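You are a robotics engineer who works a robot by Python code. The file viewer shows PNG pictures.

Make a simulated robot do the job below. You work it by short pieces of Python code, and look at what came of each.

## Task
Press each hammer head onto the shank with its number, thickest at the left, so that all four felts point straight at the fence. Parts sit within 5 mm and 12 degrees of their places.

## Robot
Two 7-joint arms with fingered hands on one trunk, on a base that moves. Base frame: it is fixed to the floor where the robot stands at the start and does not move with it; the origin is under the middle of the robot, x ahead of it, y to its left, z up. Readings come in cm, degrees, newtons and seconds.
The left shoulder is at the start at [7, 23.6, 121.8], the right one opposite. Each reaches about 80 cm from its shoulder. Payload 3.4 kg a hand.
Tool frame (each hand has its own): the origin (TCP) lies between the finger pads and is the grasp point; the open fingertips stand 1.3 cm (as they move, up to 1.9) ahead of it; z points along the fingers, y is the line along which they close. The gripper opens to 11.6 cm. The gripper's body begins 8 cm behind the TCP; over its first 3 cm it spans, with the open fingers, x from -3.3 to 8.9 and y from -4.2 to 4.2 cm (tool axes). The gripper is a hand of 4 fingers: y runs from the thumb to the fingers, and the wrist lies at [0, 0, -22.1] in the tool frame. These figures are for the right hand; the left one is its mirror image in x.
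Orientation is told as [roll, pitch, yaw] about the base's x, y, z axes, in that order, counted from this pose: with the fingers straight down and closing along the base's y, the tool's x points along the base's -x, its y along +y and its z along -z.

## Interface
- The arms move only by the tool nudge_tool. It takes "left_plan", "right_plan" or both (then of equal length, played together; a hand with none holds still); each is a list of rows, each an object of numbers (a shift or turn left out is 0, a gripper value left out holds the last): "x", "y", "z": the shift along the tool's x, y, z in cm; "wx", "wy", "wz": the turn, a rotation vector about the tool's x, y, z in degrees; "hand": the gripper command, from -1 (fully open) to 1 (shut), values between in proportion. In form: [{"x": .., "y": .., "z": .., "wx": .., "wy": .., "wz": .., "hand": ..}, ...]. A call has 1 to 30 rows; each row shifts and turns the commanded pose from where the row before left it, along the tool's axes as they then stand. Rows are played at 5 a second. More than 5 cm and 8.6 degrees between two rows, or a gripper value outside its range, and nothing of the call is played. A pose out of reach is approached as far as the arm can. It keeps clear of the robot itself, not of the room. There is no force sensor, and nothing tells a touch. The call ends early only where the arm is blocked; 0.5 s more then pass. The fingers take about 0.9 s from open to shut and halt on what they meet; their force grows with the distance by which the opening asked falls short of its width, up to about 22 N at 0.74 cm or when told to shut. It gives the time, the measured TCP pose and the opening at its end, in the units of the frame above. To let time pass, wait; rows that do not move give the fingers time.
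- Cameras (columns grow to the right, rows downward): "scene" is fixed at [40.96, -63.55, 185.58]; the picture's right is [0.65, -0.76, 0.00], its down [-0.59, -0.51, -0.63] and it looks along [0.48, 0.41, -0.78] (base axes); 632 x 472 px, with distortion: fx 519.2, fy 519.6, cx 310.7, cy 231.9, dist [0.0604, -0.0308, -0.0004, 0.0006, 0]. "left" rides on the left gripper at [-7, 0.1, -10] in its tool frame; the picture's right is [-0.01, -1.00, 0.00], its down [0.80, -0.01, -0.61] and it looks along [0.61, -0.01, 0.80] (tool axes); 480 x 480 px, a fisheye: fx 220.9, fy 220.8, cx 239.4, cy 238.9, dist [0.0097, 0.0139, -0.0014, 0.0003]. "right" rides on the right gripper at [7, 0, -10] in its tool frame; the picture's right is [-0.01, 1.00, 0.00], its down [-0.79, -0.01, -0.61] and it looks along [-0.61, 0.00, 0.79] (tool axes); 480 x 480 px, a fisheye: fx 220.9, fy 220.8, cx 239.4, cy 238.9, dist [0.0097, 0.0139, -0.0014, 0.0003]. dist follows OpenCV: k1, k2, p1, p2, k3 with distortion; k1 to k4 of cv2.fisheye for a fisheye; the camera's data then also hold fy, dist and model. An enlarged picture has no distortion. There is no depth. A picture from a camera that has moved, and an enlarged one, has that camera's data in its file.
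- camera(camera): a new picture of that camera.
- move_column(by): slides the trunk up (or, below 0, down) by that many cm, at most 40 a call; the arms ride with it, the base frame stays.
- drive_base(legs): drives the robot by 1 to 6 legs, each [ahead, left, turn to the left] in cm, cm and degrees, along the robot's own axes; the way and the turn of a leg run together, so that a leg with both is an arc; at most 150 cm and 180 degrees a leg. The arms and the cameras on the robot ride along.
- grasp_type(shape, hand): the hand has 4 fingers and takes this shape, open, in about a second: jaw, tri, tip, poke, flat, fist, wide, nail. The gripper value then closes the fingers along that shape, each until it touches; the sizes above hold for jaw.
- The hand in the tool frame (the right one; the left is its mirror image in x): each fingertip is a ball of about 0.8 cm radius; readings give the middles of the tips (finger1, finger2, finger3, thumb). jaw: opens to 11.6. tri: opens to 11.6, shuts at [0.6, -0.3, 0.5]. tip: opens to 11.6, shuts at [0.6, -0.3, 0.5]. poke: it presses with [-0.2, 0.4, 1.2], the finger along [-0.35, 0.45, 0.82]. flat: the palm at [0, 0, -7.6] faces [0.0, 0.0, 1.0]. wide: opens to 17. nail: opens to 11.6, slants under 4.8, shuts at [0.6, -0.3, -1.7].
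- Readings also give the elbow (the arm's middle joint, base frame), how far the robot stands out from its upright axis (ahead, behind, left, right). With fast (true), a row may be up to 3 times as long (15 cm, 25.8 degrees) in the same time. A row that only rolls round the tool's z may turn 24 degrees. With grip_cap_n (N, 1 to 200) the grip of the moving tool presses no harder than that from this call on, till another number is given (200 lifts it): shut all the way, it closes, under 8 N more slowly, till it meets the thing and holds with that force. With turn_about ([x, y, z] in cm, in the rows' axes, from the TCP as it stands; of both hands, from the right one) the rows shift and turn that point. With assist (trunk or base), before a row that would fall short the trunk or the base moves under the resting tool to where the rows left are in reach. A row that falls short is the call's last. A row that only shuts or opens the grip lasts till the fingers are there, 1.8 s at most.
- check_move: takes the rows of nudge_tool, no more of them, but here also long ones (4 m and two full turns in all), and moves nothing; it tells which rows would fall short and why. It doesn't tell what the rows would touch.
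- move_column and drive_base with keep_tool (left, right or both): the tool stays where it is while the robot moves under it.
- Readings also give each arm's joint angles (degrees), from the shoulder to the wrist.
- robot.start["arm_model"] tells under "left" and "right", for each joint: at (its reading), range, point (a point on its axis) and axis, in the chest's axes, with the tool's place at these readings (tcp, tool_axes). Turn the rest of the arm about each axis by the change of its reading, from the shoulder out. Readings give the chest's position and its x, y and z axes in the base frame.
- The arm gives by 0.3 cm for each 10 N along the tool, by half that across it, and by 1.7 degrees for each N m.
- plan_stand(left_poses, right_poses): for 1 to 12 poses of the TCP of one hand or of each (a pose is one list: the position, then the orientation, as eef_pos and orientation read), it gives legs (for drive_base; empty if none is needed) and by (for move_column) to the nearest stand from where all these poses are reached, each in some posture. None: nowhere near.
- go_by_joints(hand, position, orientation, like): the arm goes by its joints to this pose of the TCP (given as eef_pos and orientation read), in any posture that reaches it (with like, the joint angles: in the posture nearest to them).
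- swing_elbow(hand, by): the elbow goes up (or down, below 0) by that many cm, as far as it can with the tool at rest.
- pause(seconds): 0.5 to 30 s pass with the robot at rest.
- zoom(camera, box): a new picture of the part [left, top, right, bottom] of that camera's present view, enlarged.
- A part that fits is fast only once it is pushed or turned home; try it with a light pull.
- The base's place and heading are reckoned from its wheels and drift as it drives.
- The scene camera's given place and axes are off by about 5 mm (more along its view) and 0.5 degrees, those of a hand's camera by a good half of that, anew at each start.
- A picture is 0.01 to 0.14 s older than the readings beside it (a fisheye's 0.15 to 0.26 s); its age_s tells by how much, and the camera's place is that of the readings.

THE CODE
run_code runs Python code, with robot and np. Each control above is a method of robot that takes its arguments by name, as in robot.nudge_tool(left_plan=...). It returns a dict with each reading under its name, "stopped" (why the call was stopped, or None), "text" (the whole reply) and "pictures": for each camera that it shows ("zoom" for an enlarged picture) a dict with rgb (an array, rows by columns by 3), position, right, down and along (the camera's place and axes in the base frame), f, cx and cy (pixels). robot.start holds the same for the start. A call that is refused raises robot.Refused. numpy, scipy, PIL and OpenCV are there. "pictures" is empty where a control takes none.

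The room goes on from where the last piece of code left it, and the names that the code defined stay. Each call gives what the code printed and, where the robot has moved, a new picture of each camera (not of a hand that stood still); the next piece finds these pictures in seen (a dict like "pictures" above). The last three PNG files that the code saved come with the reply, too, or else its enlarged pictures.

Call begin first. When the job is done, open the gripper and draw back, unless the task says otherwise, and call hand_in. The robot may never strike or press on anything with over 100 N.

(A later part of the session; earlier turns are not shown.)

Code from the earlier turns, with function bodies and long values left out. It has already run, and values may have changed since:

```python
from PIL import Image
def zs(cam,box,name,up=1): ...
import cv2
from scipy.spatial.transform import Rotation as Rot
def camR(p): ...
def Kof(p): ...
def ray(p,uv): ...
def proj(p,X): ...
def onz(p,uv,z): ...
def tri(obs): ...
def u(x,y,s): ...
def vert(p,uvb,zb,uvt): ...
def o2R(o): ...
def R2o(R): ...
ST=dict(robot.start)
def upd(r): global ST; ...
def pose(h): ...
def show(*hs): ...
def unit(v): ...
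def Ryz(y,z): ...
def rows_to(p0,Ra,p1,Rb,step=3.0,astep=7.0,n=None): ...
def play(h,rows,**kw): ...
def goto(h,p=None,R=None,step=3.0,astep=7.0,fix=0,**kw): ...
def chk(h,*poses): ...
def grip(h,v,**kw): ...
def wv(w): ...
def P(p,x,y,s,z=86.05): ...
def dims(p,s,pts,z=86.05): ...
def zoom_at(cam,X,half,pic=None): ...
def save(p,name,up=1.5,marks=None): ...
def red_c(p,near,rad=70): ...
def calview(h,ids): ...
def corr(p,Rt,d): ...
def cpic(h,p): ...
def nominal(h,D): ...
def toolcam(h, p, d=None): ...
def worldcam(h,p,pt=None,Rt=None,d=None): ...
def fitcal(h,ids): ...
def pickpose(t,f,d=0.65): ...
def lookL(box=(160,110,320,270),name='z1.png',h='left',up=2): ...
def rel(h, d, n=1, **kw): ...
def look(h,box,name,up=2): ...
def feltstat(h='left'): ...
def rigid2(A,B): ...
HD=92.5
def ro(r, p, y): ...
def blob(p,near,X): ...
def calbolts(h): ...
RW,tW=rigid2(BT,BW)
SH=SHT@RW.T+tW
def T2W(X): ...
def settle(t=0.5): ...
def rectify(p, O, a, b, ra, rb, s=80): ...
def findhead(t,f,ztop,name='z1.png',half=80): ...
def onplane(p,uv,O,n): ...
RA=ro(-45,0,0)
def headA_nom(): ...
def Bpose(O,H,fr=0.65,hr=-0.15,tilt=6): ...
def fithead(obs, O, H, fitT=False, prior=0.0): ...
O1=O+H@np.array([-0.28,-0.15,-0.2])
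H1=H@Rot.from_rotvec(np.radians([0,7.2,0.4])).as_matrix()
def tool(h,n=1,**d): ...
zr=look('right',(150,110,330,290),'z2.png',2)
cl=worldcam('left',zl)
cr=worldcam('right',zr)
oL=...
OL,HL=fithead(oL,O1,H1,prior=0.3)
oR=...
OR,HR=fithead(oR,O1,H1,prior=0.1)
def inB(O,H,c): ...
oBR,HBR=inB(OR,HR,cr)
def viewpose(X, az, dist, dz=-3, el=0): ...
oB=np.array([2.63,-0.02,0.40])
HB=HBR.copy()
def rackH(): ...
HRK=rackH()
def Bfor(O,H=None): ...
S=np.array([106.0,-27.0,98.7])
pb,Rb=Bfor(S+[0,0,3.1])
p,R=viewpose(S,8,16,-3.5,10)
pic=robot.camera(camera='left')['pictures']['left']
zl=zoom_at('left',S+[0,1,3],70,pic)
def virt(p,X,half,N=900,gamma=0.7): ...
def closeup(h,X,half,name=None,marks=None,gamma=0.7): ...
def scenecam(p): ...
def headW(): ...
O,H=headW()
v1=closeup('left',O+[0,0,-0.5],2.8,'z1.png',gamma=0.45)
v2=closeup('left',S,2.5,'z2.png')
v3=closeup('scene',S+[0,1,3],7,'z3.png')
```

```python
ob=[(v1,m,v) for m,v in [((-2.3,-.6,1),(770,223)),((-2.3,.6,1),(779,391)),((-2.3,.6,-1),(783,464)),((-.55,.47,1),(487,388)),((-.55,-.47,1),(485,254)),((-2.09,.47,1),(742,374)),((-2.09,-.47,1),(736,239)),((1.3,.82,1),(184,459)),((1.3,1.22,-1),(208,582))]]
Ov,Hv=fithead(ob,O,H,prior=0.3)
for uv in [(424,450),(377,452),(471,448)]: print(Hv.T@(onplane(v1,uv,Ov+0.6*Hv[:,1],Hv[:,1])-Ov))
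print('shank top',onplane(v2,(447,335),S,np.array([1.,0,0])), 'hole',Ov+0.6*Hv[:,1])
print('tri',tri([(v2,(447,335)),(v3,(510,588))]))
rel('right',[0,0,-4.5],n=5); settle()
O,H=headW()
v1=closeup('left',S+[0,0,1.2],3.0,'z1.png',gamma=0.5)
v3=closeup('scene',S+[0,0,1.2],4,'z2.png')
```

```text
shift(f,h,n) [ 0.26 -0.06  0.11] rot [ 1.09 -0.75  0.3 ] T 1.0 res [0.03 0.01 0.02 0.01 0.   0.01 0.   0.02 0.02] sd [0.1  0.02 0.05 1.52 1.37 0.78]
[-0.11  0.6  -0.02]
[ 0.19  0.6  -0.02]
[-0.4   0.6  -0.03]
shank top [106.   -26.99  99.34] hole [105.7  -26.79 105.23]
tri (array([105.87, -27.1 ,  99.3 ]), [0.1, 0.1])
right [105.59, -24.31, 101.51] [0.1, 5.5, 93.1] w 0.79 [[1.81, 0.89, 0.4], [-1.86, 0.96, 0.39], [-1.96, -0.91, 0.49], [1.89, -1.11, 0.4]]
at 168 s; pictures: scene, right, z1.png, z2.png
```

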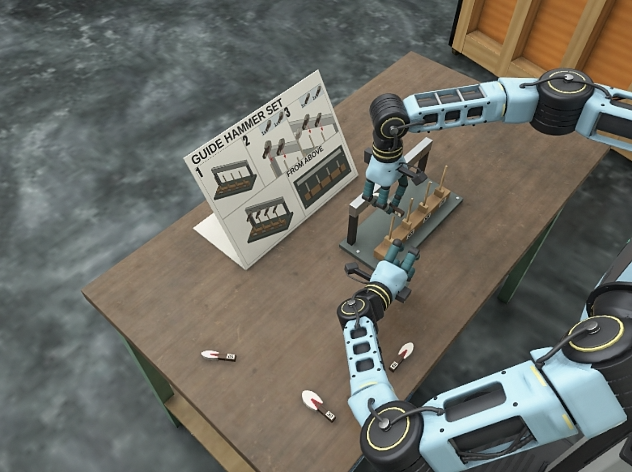

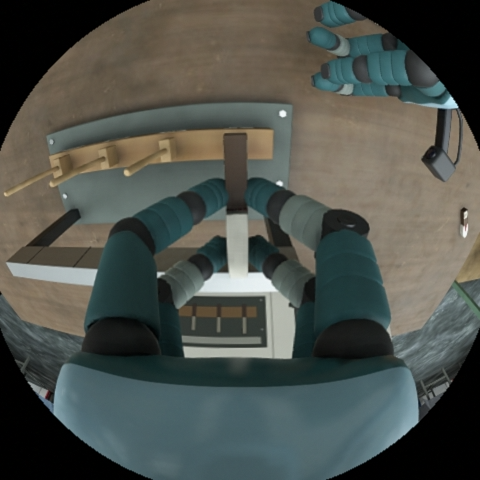

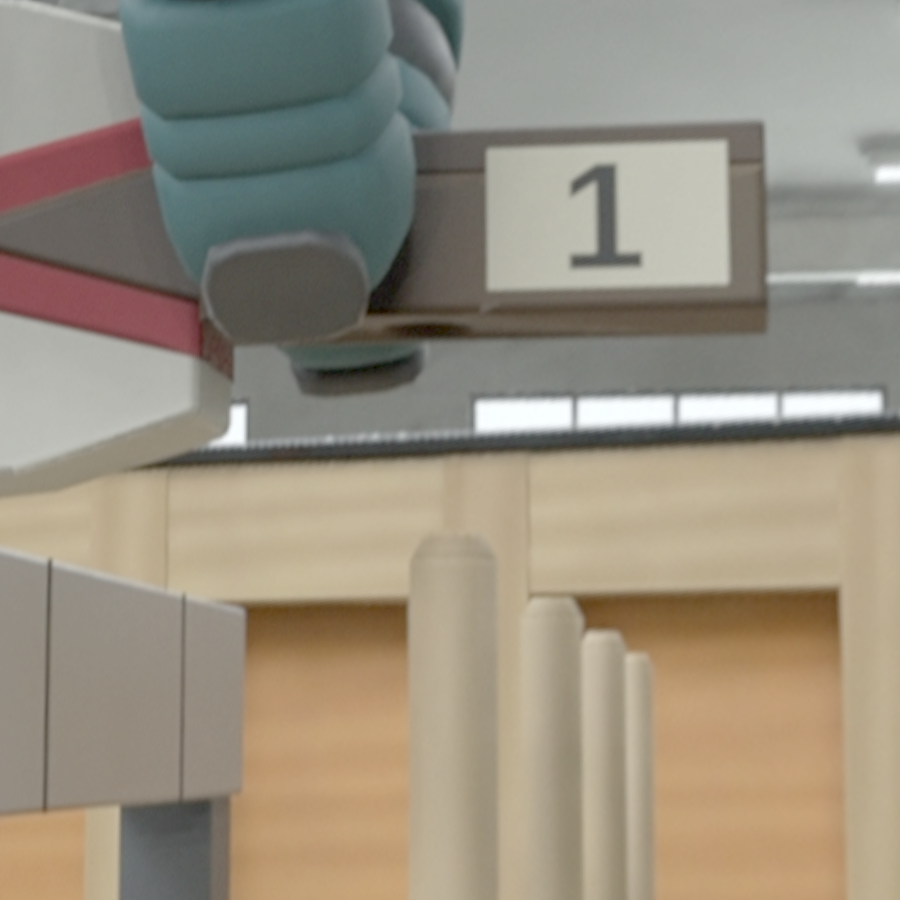

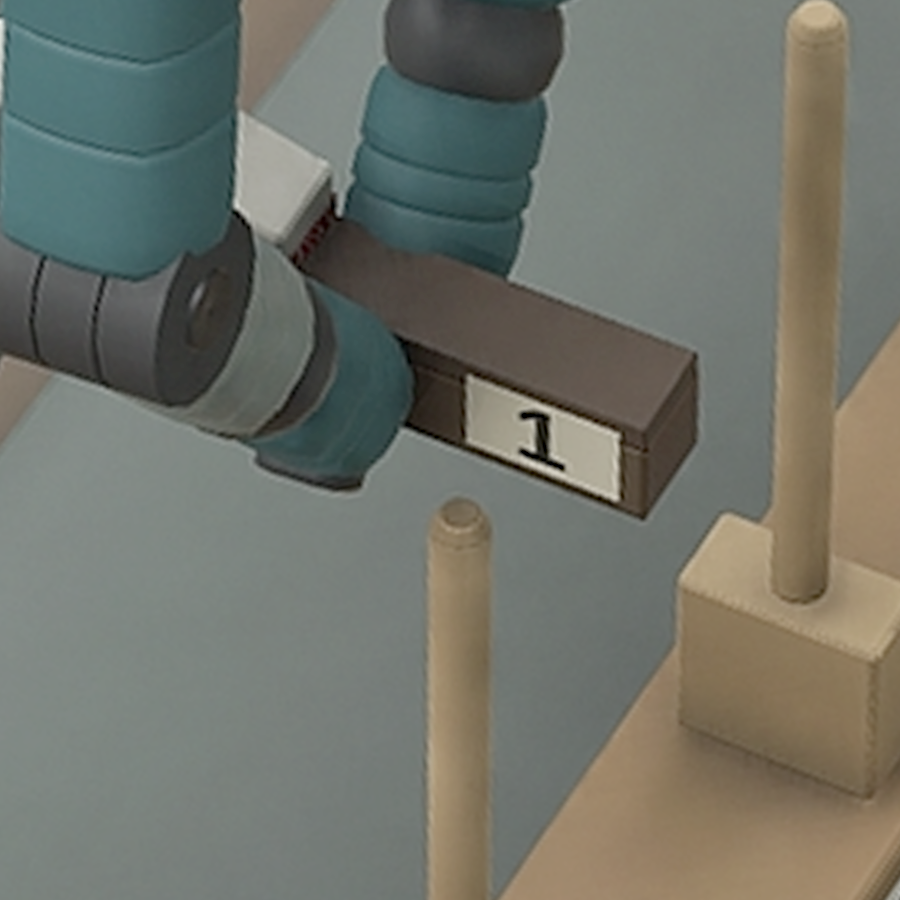

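```python
HOLE=np.array([-0.1,0.6,0])
S=np.array([105.87,-27.05,99.32])
def anchor(p,uv,X):
    o,d=ray(p,uv); q=dict(p); q['position']=np.array(p['position'])+((X-o)-d*((X-o)@d)); return q
def solve(views,S,prior=0.2):
    O,H=headW(); ob=[]
    for v,suv,pts in views:
        a=anchor(v,suv,S); ob+=[(a,m,uv) for m,uv in pts]
    Ov,Hv=fithead(ob,O,H,prior=prior)
    e=HRK.T@(Ov+Hv@HOLE-S); print('bore - tip (f,h,n)',e,'rot vs rack (f,h,n)',np.degrees(Rot.from_matrix(HRK.T@Hv).as_rotvec()))
    return e,Hv
e,Hv=solve([(v1,(453,536),[((-2.3,-.6,1),(763,121)),((-2.3,.6,1),(766,300)),((-2.3,.6,-1),(767,332)),((-.55,.47,1),(487,291)),((-.55,-.47,1),(486,147)),((-2.09,.47,1),(729,285)),((-2.09,-.47,1),(728,139)),((1.3,.82,1),(199,356)),((-0.1,.6,0),(427,329))]),
 (v3,(460,514),[((-2.3,-.6,1),(643,432)),((-2.3,.6,1),(643,520)),((-2.3,-.6,-1),(697,354)),((-2.3,.6,-1),(699,440)),((-.55,-.47,1),(466,375)),((-.55,.47,1),(466,445)),((-2.09,-.47,1),(620,432)),((-2.09,.47,1),(620,502)),((1.3,-1.22,1),(279,244)),((1.3,-1.22,-1),(331,166))])],S)
```

```text
shift(f,h,n) [ 0.17  0.04 -0.18] rot [-0.7  -0.55  0.52] T 1.0 res [0.03 0.03 0.04 0.02 0.02 0.01 0.01 0.07 0.03 0.01 0.01 0.02 0.05 0.03 0.02 0.01 0.02 0.02 0.02] sd [0.02 0.01 0.01 0.96 0.49 0.37]
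bore - tip (f,h,n) [ 0.16 -1.41 -0.06] rot vs rack (f,h,n) [-0.89 -0.47  0.42]
at 168 s; pictures: none, as the robot has not moved
```

```python
rel('right',HRK@np.array([-0.16,1.05,0.06]),n=3); settle()
v1=closeup('left',S+[0,0,0.5],2.8,'z1.png',gamma=0.5)
v3=closeup('scene',S+[0,0,0.5],3.5,'z2.png')
p,R=viewpose(S,50,17,-3.5,10)
chk('left',(p,R))
```

```text
right [105.51, -24.45, 100.39] [0.1, 5.5, 93.1] w 0.79 [[1.81, 0.89, 0.4], [-1.86, 0.96, 0.39], [-1.96, -0.91, 0.49], [1.89, -1.11, 0.4]]
every row is in reach
left fingertips at the last pose, as now bent (base frame): [[104.7, -37.1, 95.0], [107.7, -39.5, 95.0], [108.1, -38.9, 99.3], [105.2, -36.5, 99.3]]
at 170 s; pictures: scene, right, z1.png, z2.png
```

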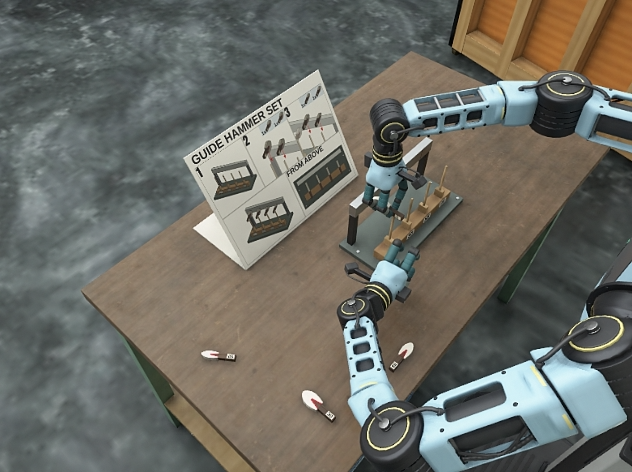

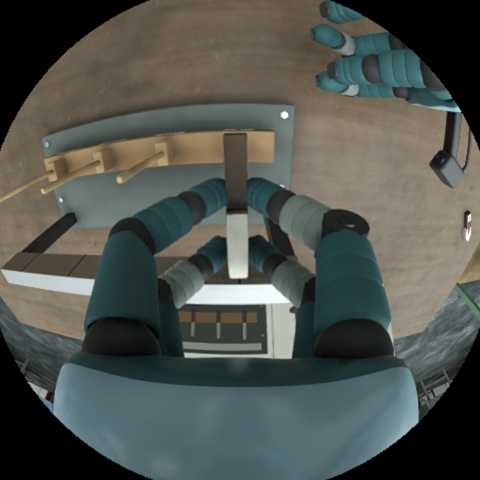

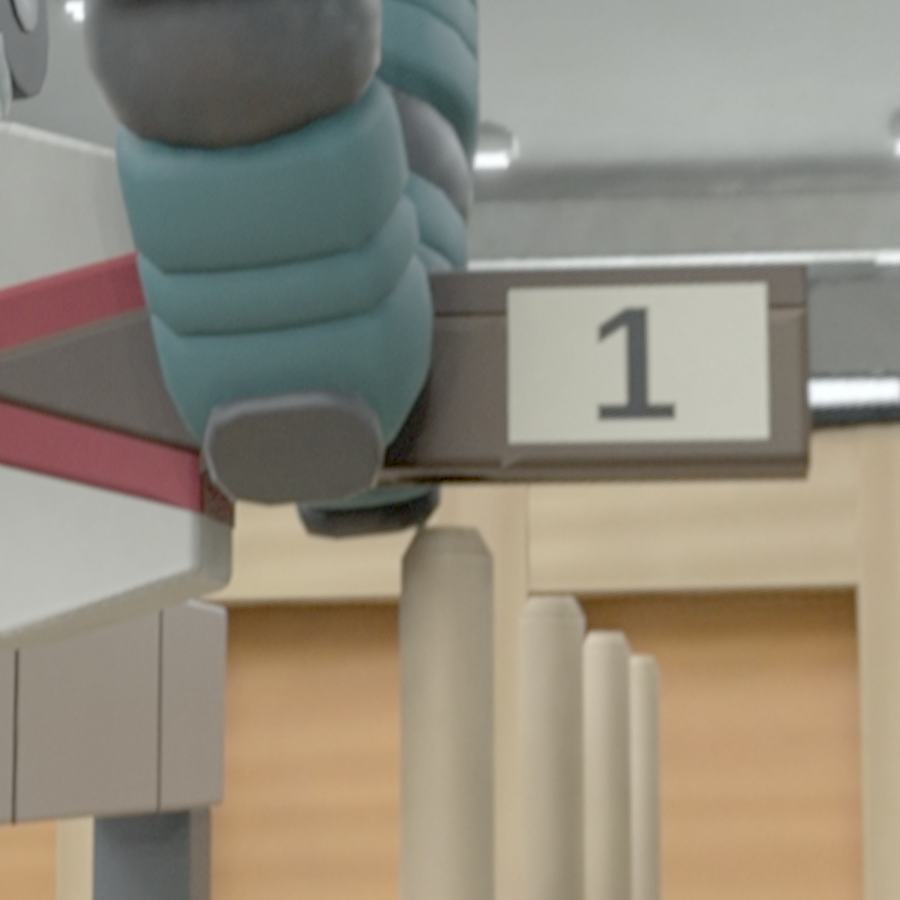

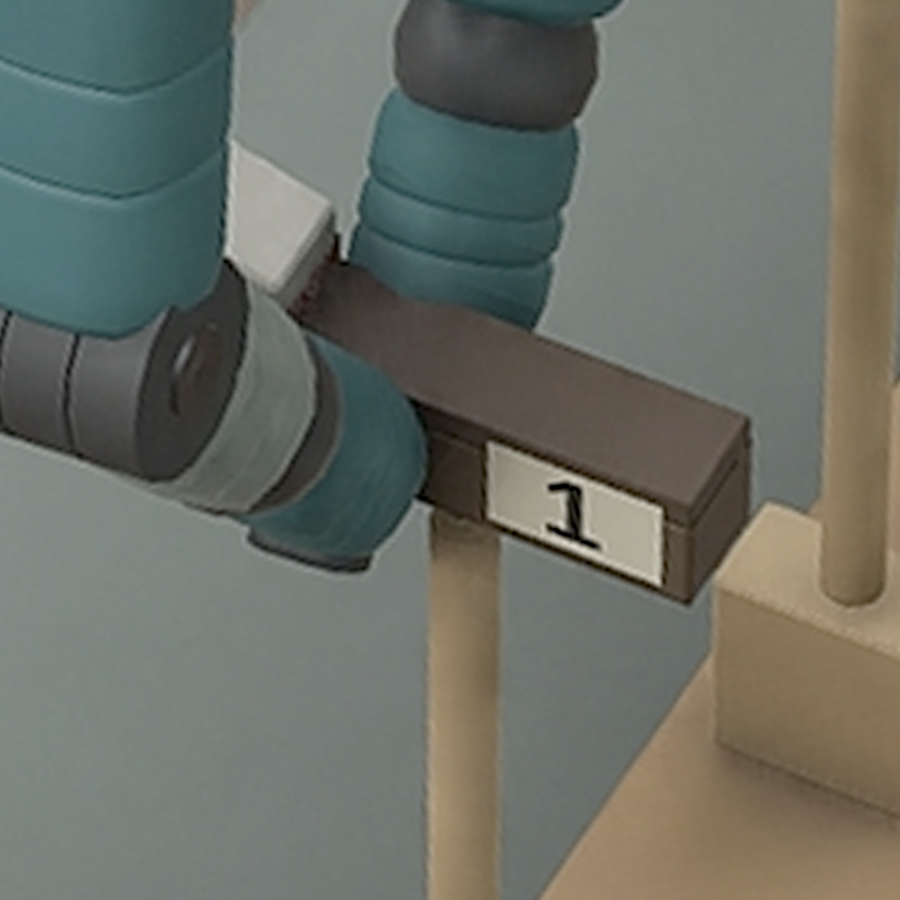

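```python
V1=(v1,(448,528),[((-2.3,-.6,1),(806,266)),((-2.3,.6,1),(808,459)),((-2.3,.6,-1),(807,477)),((-.55,.47,1),(509,443)),((-.55,-.47,1),(507,289)),((-2.09,.47,1),(769,439)),((-2.09,-.47,1),(768,282)),((1.3,.82,1),(201,512))])
goto('left',p,R); settle()
v2=closeup('left',S+[0,0,0.5],2.8,'z1.png',gamma=0.5)
show()
```

```text
left at [107.41 -36.59  96.87] err [-0.05  0.04  0.08] ang 0.37
left [107.41, -36.58, 96.88] [-79.8, -0.1, 142.6] w 2.79 q [-9.1, 28.6, -43.2, 117.7, -25.2, -14.1, -140.6] elb [72.87, -75.73, 103.27]
right [105.61, -24.72, 100.49] [0.2, 5.5, 93.1] w 0.79 q [86.0, 0.7, -95.0, 49.0, -85.5, 87.0, 137.7] elb [127.44, -43.89, 126.0]
at 173 s; pictures: scene, left, z1.png
```

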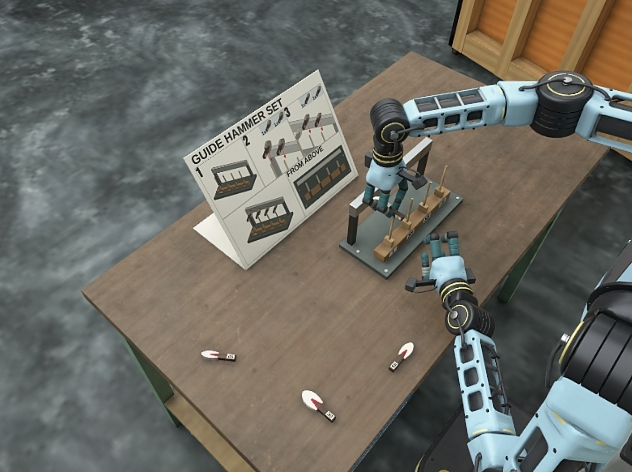

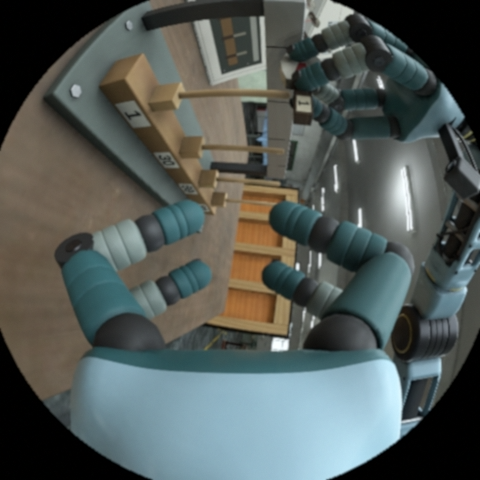

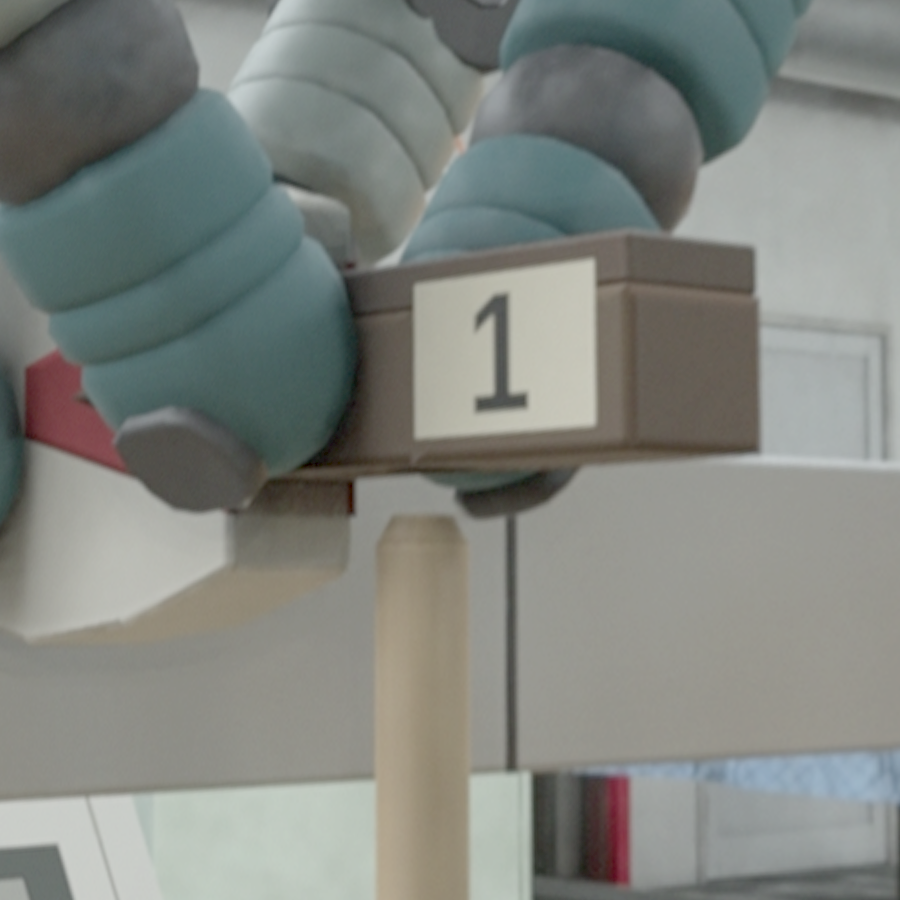

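```python
V2=(v2,(422,516),[((-2.3,-.6,1),(630,231)),((-2.3,.6,1),(634,451)),((-2.3,.6,-1),(760,452)),((-2.3,-.6,-1),(755,248)),((-.55,.47,1),(415,440)),((-.55,-.47,1),(414,284)),((-2.09,.47,1),(597,427)),((-2.09,-.47,1),(596,258)),((1.3,1.22,1),(227,571)),((1.3,1.22,-1),(348,570))])
v3b=closeup('scene',S+[0,0,0.5],3.5,'z2.png')
def shiftpx(a,b,box):
    x0,y0,x1,y1=box; A=cv2.cvtColor(a['rgb'],cv2.COLOR_RGB2GRAY).astype(np.float32); B=cv2.cvtColor(b['rgb'],cv2.COLOR_RGB2GRAY).astype(np.float32)
    r=cv2.matchTemplate(B,A[y0:y1,x0:x1],cv2.TM_CCOEFF_NORMED); _,mx,_,loc=cv2.minMaxLoc(r); return loc[0]-x0,loc[1]-y0,round(mx,3)
print('head',shiftpx(v3,v3b,(500,440,690,590)),'shank',shiftpx(v3,v3b,(780,480,899,680)),'px/cm',450/3.5)
e,Hv=solve([V1,V2],S)
```

```text
head (7, 0, 0.985) shank (0, 0, 0.991) px/cm 128.57142857142858
shift(f,h,n) [ 0.43  0.11 -0.19] rot [ 0.31 -1.53  0.71] T 1.0 res [0.03 0.02 0.05 0.04 0.04 0.02 0.03 0.06 0.02 0.04 0.06 0.05 0.02 0.02 0.03 0.03 0.02 0.01] sd [0.02 0.01 0.01 0.82 0.54 0.3 ]
bore - tip (f,h,n) [ 0.01 -0.31 -0.07] rot vs rack (f,h,n) [ 0.22 -1.44  0.61]
at 173 s; pictures: z2.png
```

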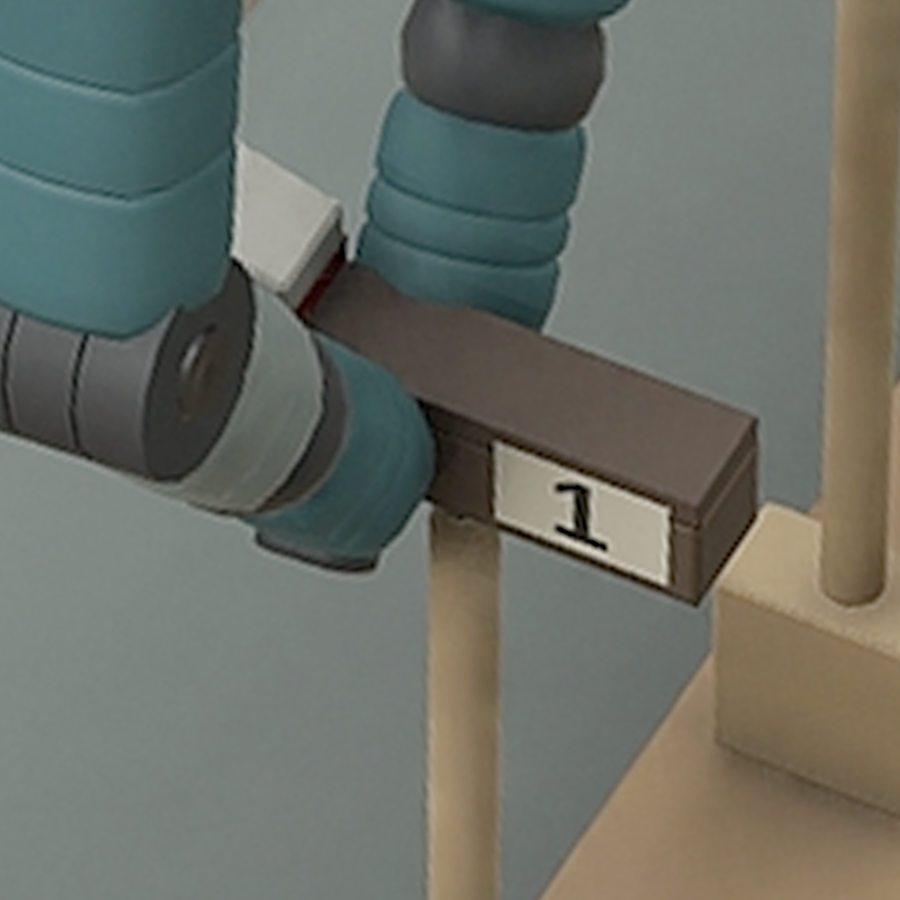

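```python
def rawzoom(h,box): return robot.zoom(camera=h,box=list(box))['pictures']['zoom']
class Track:
    def __init__(s,S,half=2.8):
        pic=robot.camera(camera='left')['pictures']['left']; w=worldcam('left',pic); s.X=S+[0,0,0.2]; s.half=half
        c=proj(w,s.X); s.box=[int(c[0]-45),int(c[1]-45),int(c[0]-45)+90,int(c[1]-45)+90]
        s.w=worldcam('left',rawzoom('left',s.box)); s.v0=virt(s.w,s.X,half,gamma=0.5); s.seq=[s.v0['rgb']]
    def get(s):
        w=dict(s.w); w['rgb']=rawzoom('left',s.box)['rgb']; v=virt(w,s.X,s.half,gamma=0.5); s.seq.append(v['rgb']); return v
    def step(s,hbox,sbox):
        v=s.get(); a=shiftpx(s.v0,v,hbox); b=shiftpx(s.v0,v,sbox); k=450/s.half
        print('   head moved right %.2f down %.2f (match %.2f); background %.2f %.2f'%(a[0]/k,a[1]/k,a[2],b[0]/k,b[1]/k)); return v
    def sheet(s,name,last=4):
        ims=[cv2.resize(i,(600,600),interpolation=cv2.INTER_AREA) for i in s.seq[-last:]]
        while len(ims)%2: ims.append(ims[-1]*0)
        Image.fromarray(np.vstack([np.hstack(ims[i:i+2]) for i in range(0,len(ims),2)])).save(name)
T=Track(S); hb=(405,200,770,410); sb=(500,730,700,880)
rel('right',HRK@np.array([0.04,0.25,0.02])); settle(); T.step(hb,sb)
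for k in range(3):
    rel('right',[0,0,-0.25]); settle(); v=T.step(hb,sb)
T.sheet('z1.png')
```

```text
right [105.63, -24.49, 100.12] [0.2, 5.5, 93.1] w 0.79 [[1.81, 0.89, 0.4], [-1.86, 0.96, 0.39], [-1.96, -0.91, 0.49], [1.89, -1.11, 0.4]]
   head moved right -0.02 down 0.30 (match 0.99); background -0.01 0.02
right [105.75, -24.62, 100.16] [0.2, 5.6, 93.1] w 0.79 [[1.81, 0.89, 0.4], [-1.86, 0.96, 0.39], [-1.96, -0.91, 0.49], [1.89, -1.11, 0.4]]
   head moved right -0.03 down 0.35 (match 1.00); background -0.01 0.02
right [105.77, -24.64, 100.11] [0.3, 5.6, 93.1] w 0.79 [[1.81, 0.89, 0.4], [-1.86, 0.96, 0.39], [-1.88, -1.06, 0.33], [1.89, -1.11, 0.4]]
   head moved right -0.01 down 0.33 (match 0.99); background -0.01 0.03
right [105.64, -24.47, 100.01] [0.4, 5.8, 93.2] w 0.8 [[1.81, 0.89, 0.4], [-1.86, 0.96, 0.39], [-1.88, -1.06, 0.33], [1.89, -1.11, 0.4]]
   head moved right -0.05 down 0.32 (match 0.98); background -0.02 0.04
at 177 s; pictures: scene, right, z1.png
```

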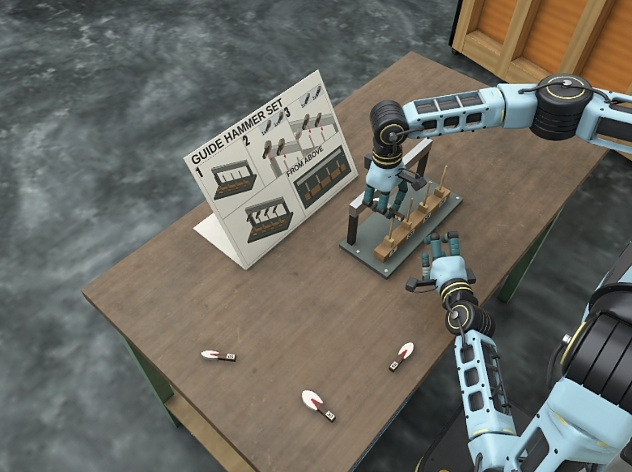

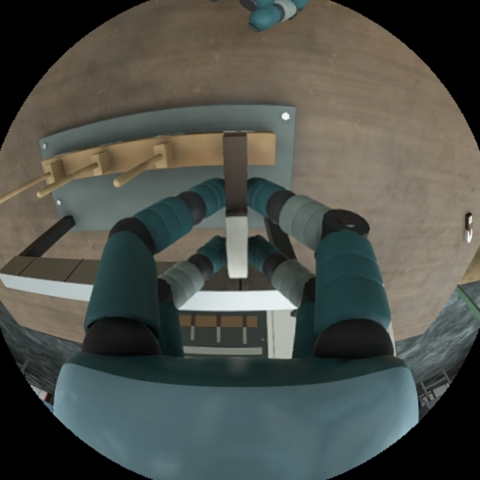

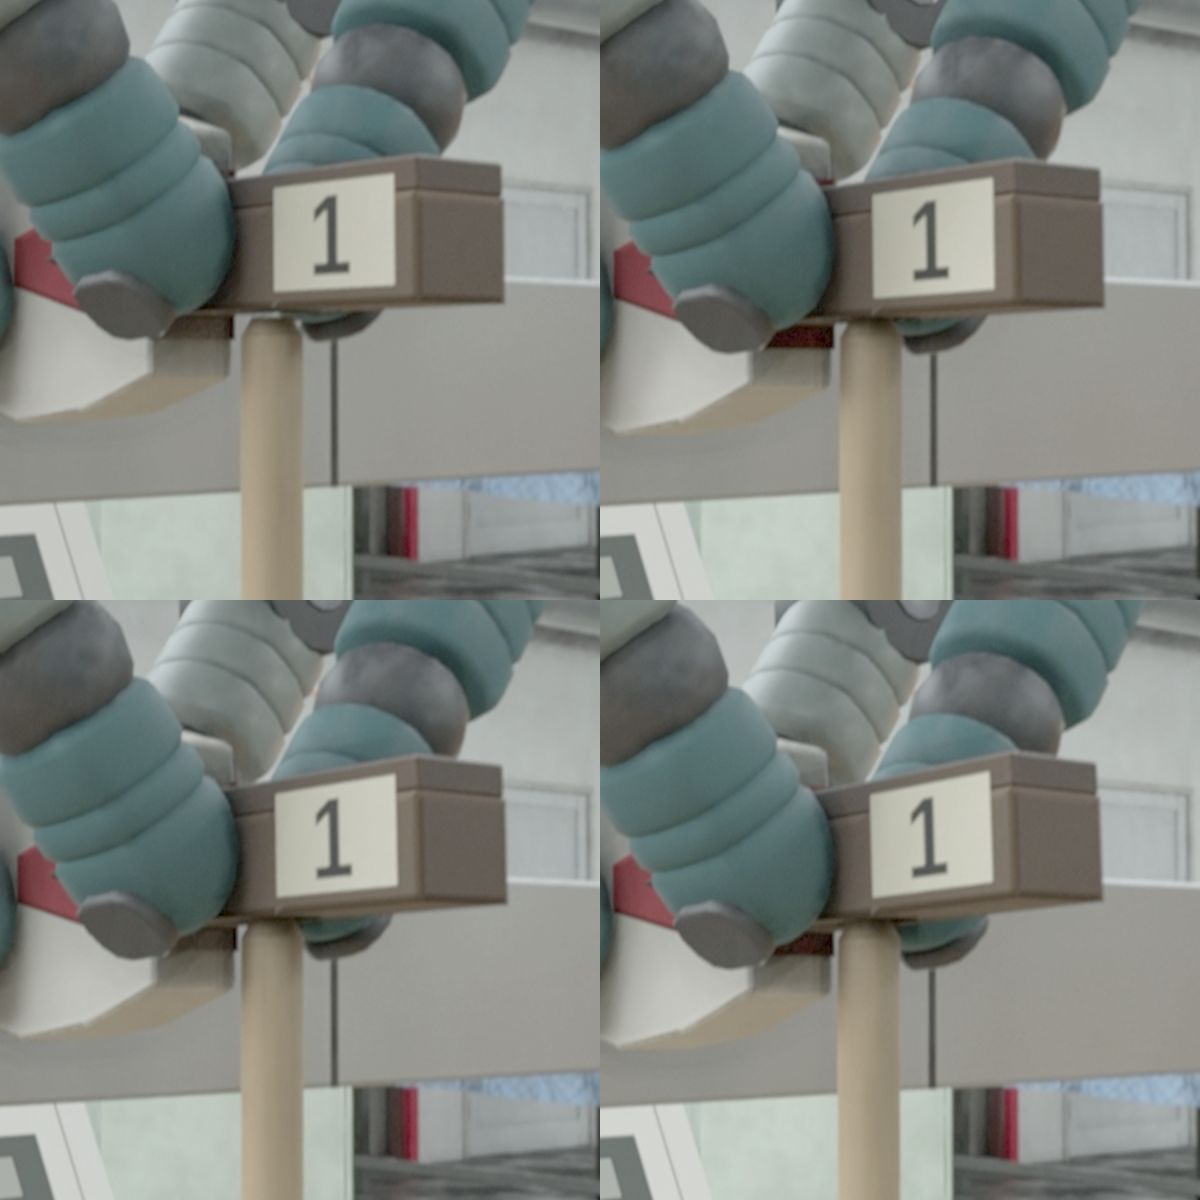

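```python
v=closeup('left',S+[0,0,0.2],1.5,'z1.png',gamma=0.45)
zr2=look('right',(150,110,330,290),'z2.png',2)
rel('right',[0,0,1.6],n=3); settle()
v2=closeup('left',S+[0,0,0.5],2.8,'z3.png',gamma=0.45)
```

```text
right [105.68, -24.53, 101.13] [0.3, 5.5, 93.1] w 0.79 [[1.81, 0.89, 0.4], [-1.86, 0.96, 0.39], [-1.88, -1.06, 0.33], [1.89, -1.11, 0.4]]
at 178 s; pictures: scene, right, z1.png, z2.png, z3.png
```

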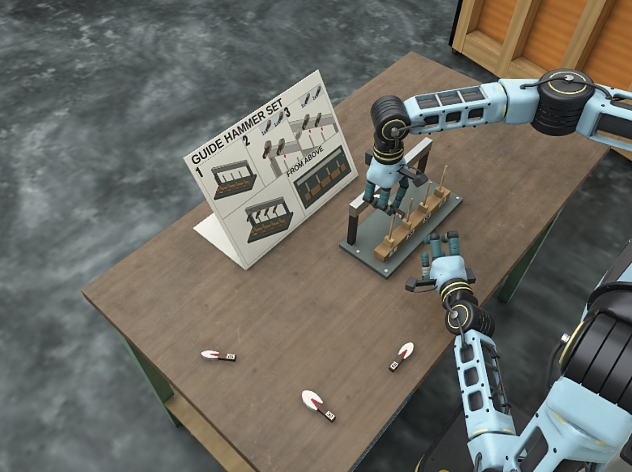

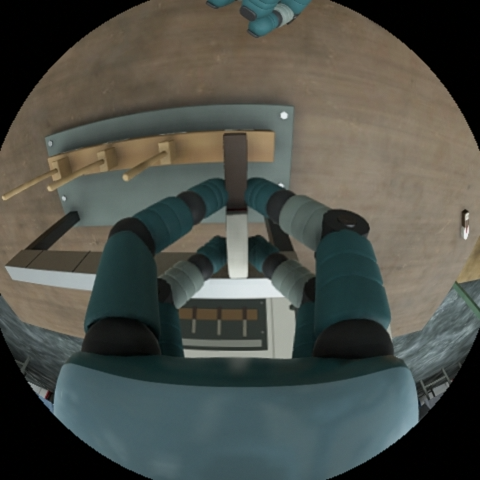

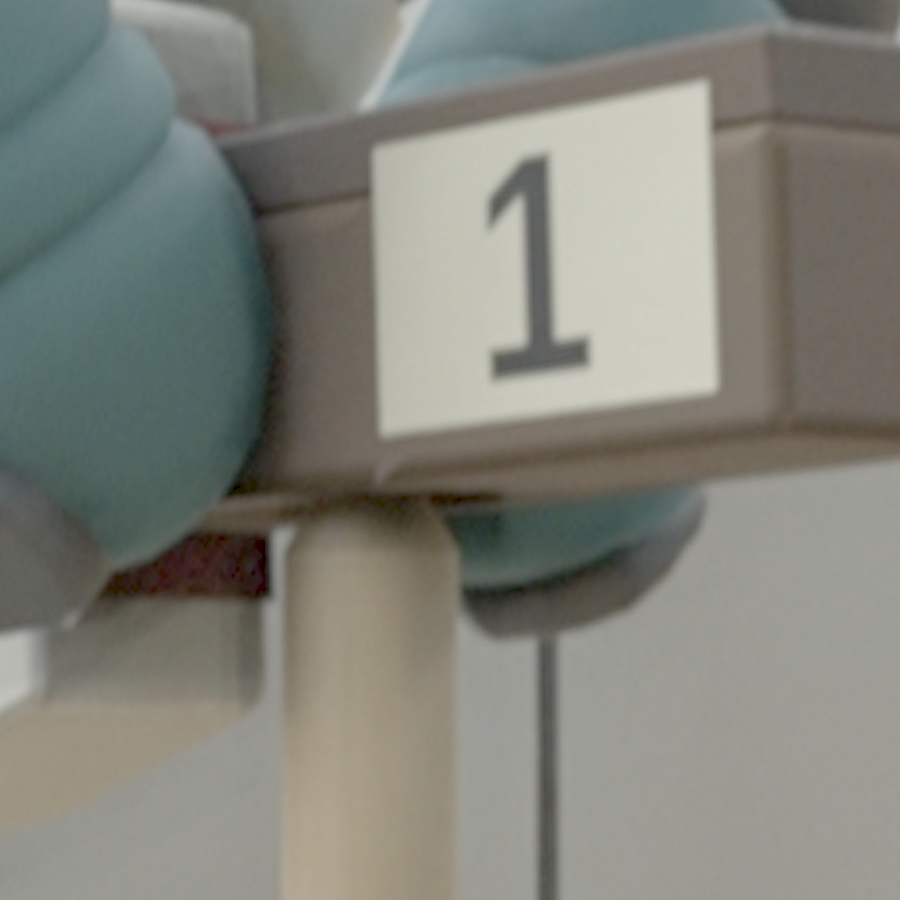

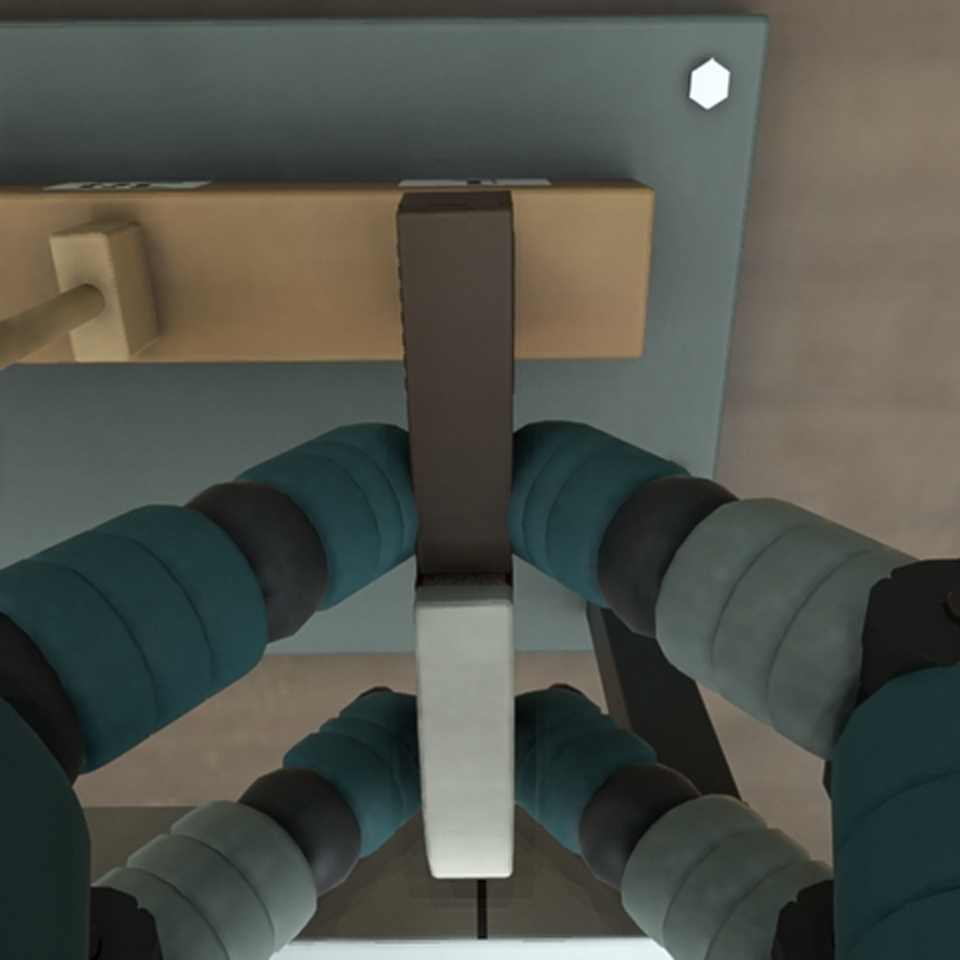

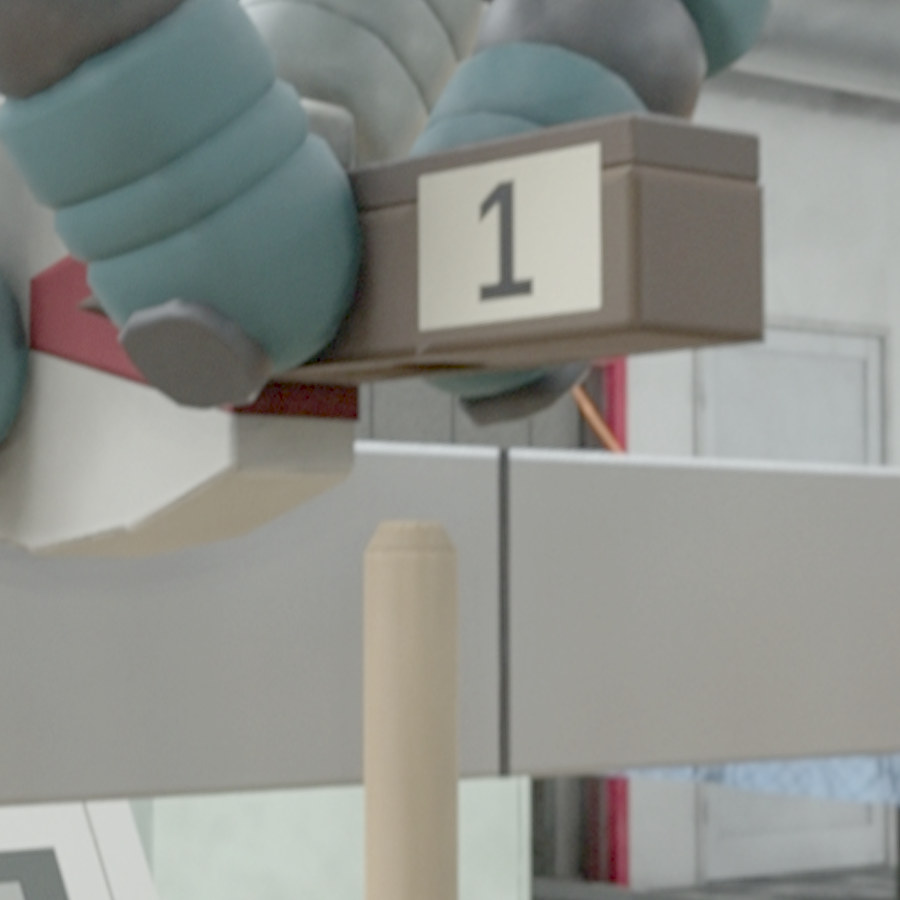

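```python
grip('right',1,grip_cap_n=200); settle(2)
v2=closeup('left',S+[0,0,0.5],2.8,'z1.png',gamma=0.45)
v3=closeup('scene',S+[0,0,0.8],3.5,'z2.png')
zr=look('right',(100,100,320,320),'z3.png',2)
print(ST['right_fingertips'])
```

```text
right width 0.79 [[1.81, 0.89, 0.4], [-1.9, 0.9, 0.38], [-1.88, -1.06, 0.33], [1.89, -1.11, 0.4]]
[[1.81, 0.89, 0.4], [-1.9, 0.9, 0.38], [-1.88, -1.06, 0.33], [1.89, -1.11, 0.4]]
at 181 s; pictures: scene, z1.png, z2.png, z3.png
```

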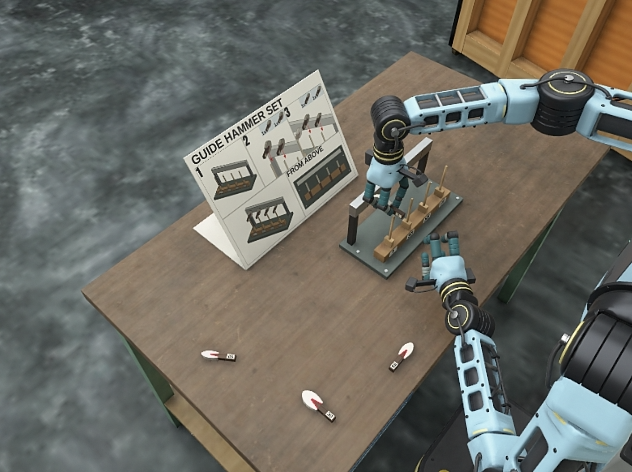

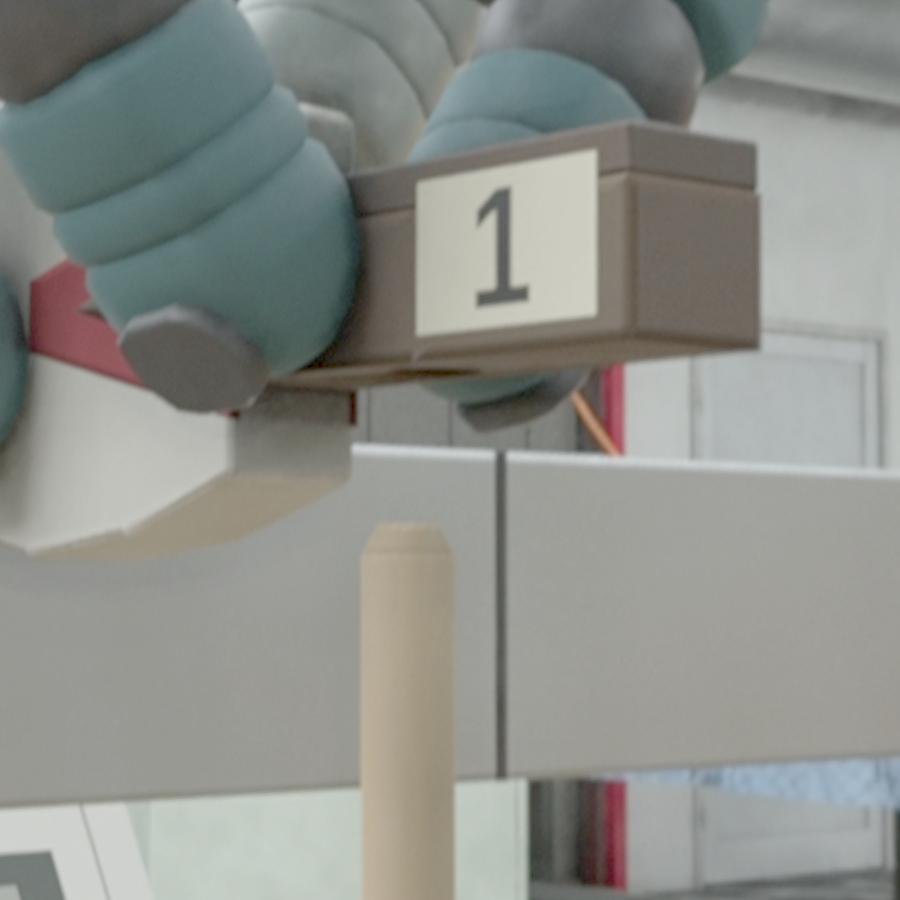

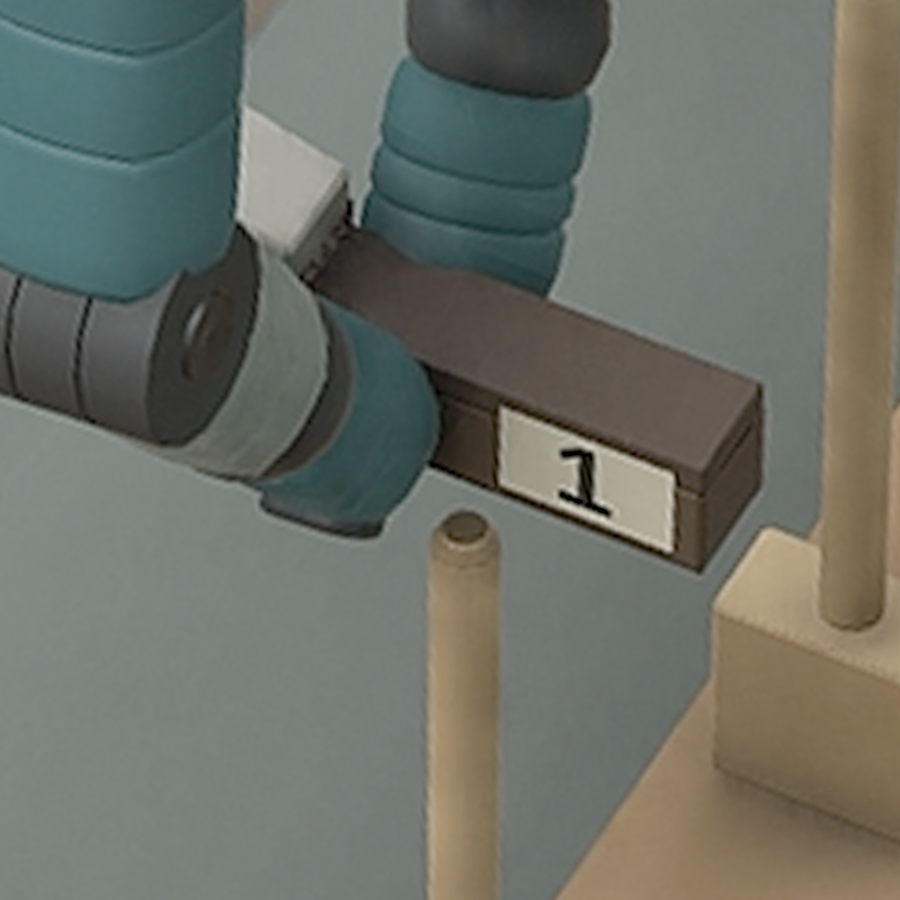

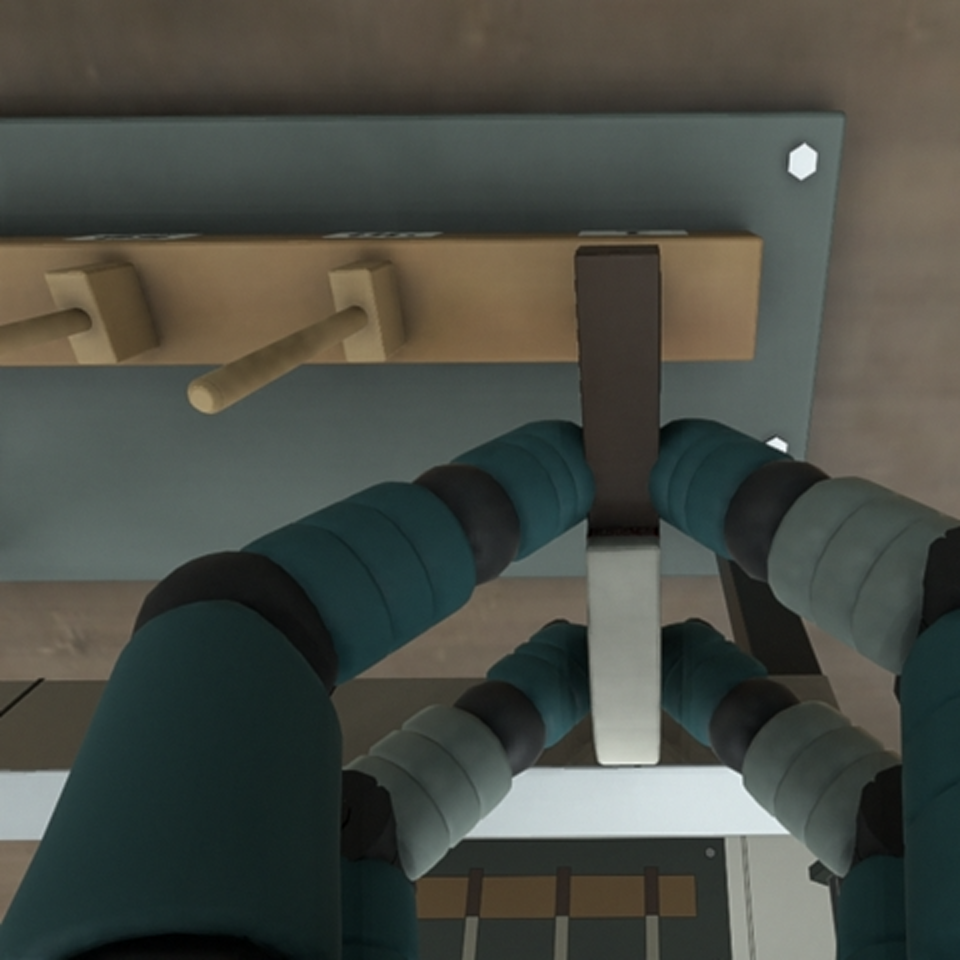

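```python
V2=(v2,(408,524),[((-2.3,-.6,1),(630,124)),((-2.3,.6,1),(634,342)),((-2.3,.6,-1),(760,349)),((-2.3,-.6,-1),(757,143)),((-.55,.47,1),(417,338)),((-.55,-.47,1),(416,183)),((-2.09,.47,1),(598,317)),((-2.09,-.47,1),(597,150)),((1.3,1.22,1),(229,475)),((1.3,1.22,-1),(348,480)),((-.1,.6,0),(430,374))])
V3=(v3,(464,528),[((-2.3,-.6,1),(701,471)),((-2.3,.6,1),(701,574)),((-2.3,-.6,-1),(762,385)),((-2.3,.6,-1),(764,484)),((-.55,-.47,1),(499,406)),((-.55,.47,1),(499,486)),((-2.09,-.47,1),(674,473)),((-2.09,.47,1),(674,553)),((1.3,-1.22,1),(287,255)),((1.3,-1.22,-1),(346,169))])
e,Hv=solve([V2,V3],S)
cr=worldcam('right',zr); O,H=headW()
oR=[(cr,m,u(*v,2)) for m,v in [((-2.3,-.6,-1),(575,254)),((-2.3,-.6,1),(660,254)),((1.3,-1.22,-1),(587,545)),((1.3,-1.22,1),(660,544)),((5.95,-.52,-1),(600,765)),((5.95,-.52,1),(657,765))]]
OR,HR=fithead(oR,O,H,prior=0.2); hole=OR+HR@HOLE
tip2=onz(cr,u(202,398,2),hole[2]+e[1]); base2=onz(cr,u(356,319,2),hole[2]+e[1]-8.0); print(tip2,base2,hole)
er=unit(onz(cr,u(100,237,2),89.3)-onz(cr,u(750,234,2),89.3)); print('row dir',er,-HRK[:,2])
print('by tip',HRK.T@(hole-(tip2-7.0*er)),'by base',HRK.T@(hole-(base2-7.0*er)))
l1=(onz(cr,u(579,233,2),88.3)+onz(cr,u(687,233,2),88.3))/2; l2=(onz(cr,u(330,235,2),88.3)+onz(cr,u(438,234,2),88.3))/2
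print('label',HRK.T@(hole-l1),np.linalg.norm(l1-l2))
```

```text
shift(f,h,n) [ 0.19  0.07 -0.19] rot [ 0.04 -1.05  0.37] T 1.0 res [0.02 0.04 0.06 0.06 0.01 0.02 0.02 0.02 0.02 0.01 0.03 0.02 0.01 0.01 0.04 0.02 0.01 0.04 0.03 0.02 0.02] sd [0.01 0.01 0.01 0.61 0.33 0.33]
bore - tip (f,h,n) [-0.04 -0.96 -0.16] rot vs rack (f,h,n) [ 0.05 -0.95  0.27]
shift(f,h,n) [-0.01 -0.07 -0.09] rot [-0.09 -0.09 -0.89] T 1.0 res [0.02 0.02 0.01 0.02 0.02 0.01] sd [0.03 0.03 0.08 1.72 0.21 0.65]
[112.77 -26.92  99.46] [112.79 -26.81  91.46] [105.95 -27.27 100.42]
row dir [1.   0.05 0.  ] [1.   0.05 0.  ]
by tip [-0.04 -0.96 -0.17] by base [-0.15 -8.96 -0.15]
label [  1.54 -12.12  -0.23] 6.937514731201514
at 181 s; pictures: none, as the robot has not moved
```

```python
T=Track(S); 
rel('right',HRK@np.array([0.04,0.0,0.16])); settle(); T.step((405,100,770,330),(340,700,480,880))
rel('right',[0,0,-0.75],n=2); settle(); v=T.step((405,100,770,330),(340,700,480,880))
save(v,'z1.png',1); save(T.v0,'z2.png',1)
```

```text
right [105.51, -24.42, 101.15] [0.3, 5.5, 93.1] w 0.79 [[1.81, 0.89, 0.4], [-1.9, 0.9, 0.38], [-1.88, -1.06, 0.33], [1.89, -1.11, 0.4]]
   head moved right -0.17 down -0.04 (match 0.99); background 0.00 0.00
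right [105.54, -24.51, 100.33] [0.3, 5.6, 93.1] w 0.79 [[1.81, 0.89, 0.4], [-1.9, 0.9, 0.38], [-1.88, -1.06, 0.33], [1.89, -1.11, 0.4]]
   head moved right -0.18 down 0.80 (match 0.96); background -0.01 0.00
at 183 s; pictures: scene, right, z1.png, z2.png
```

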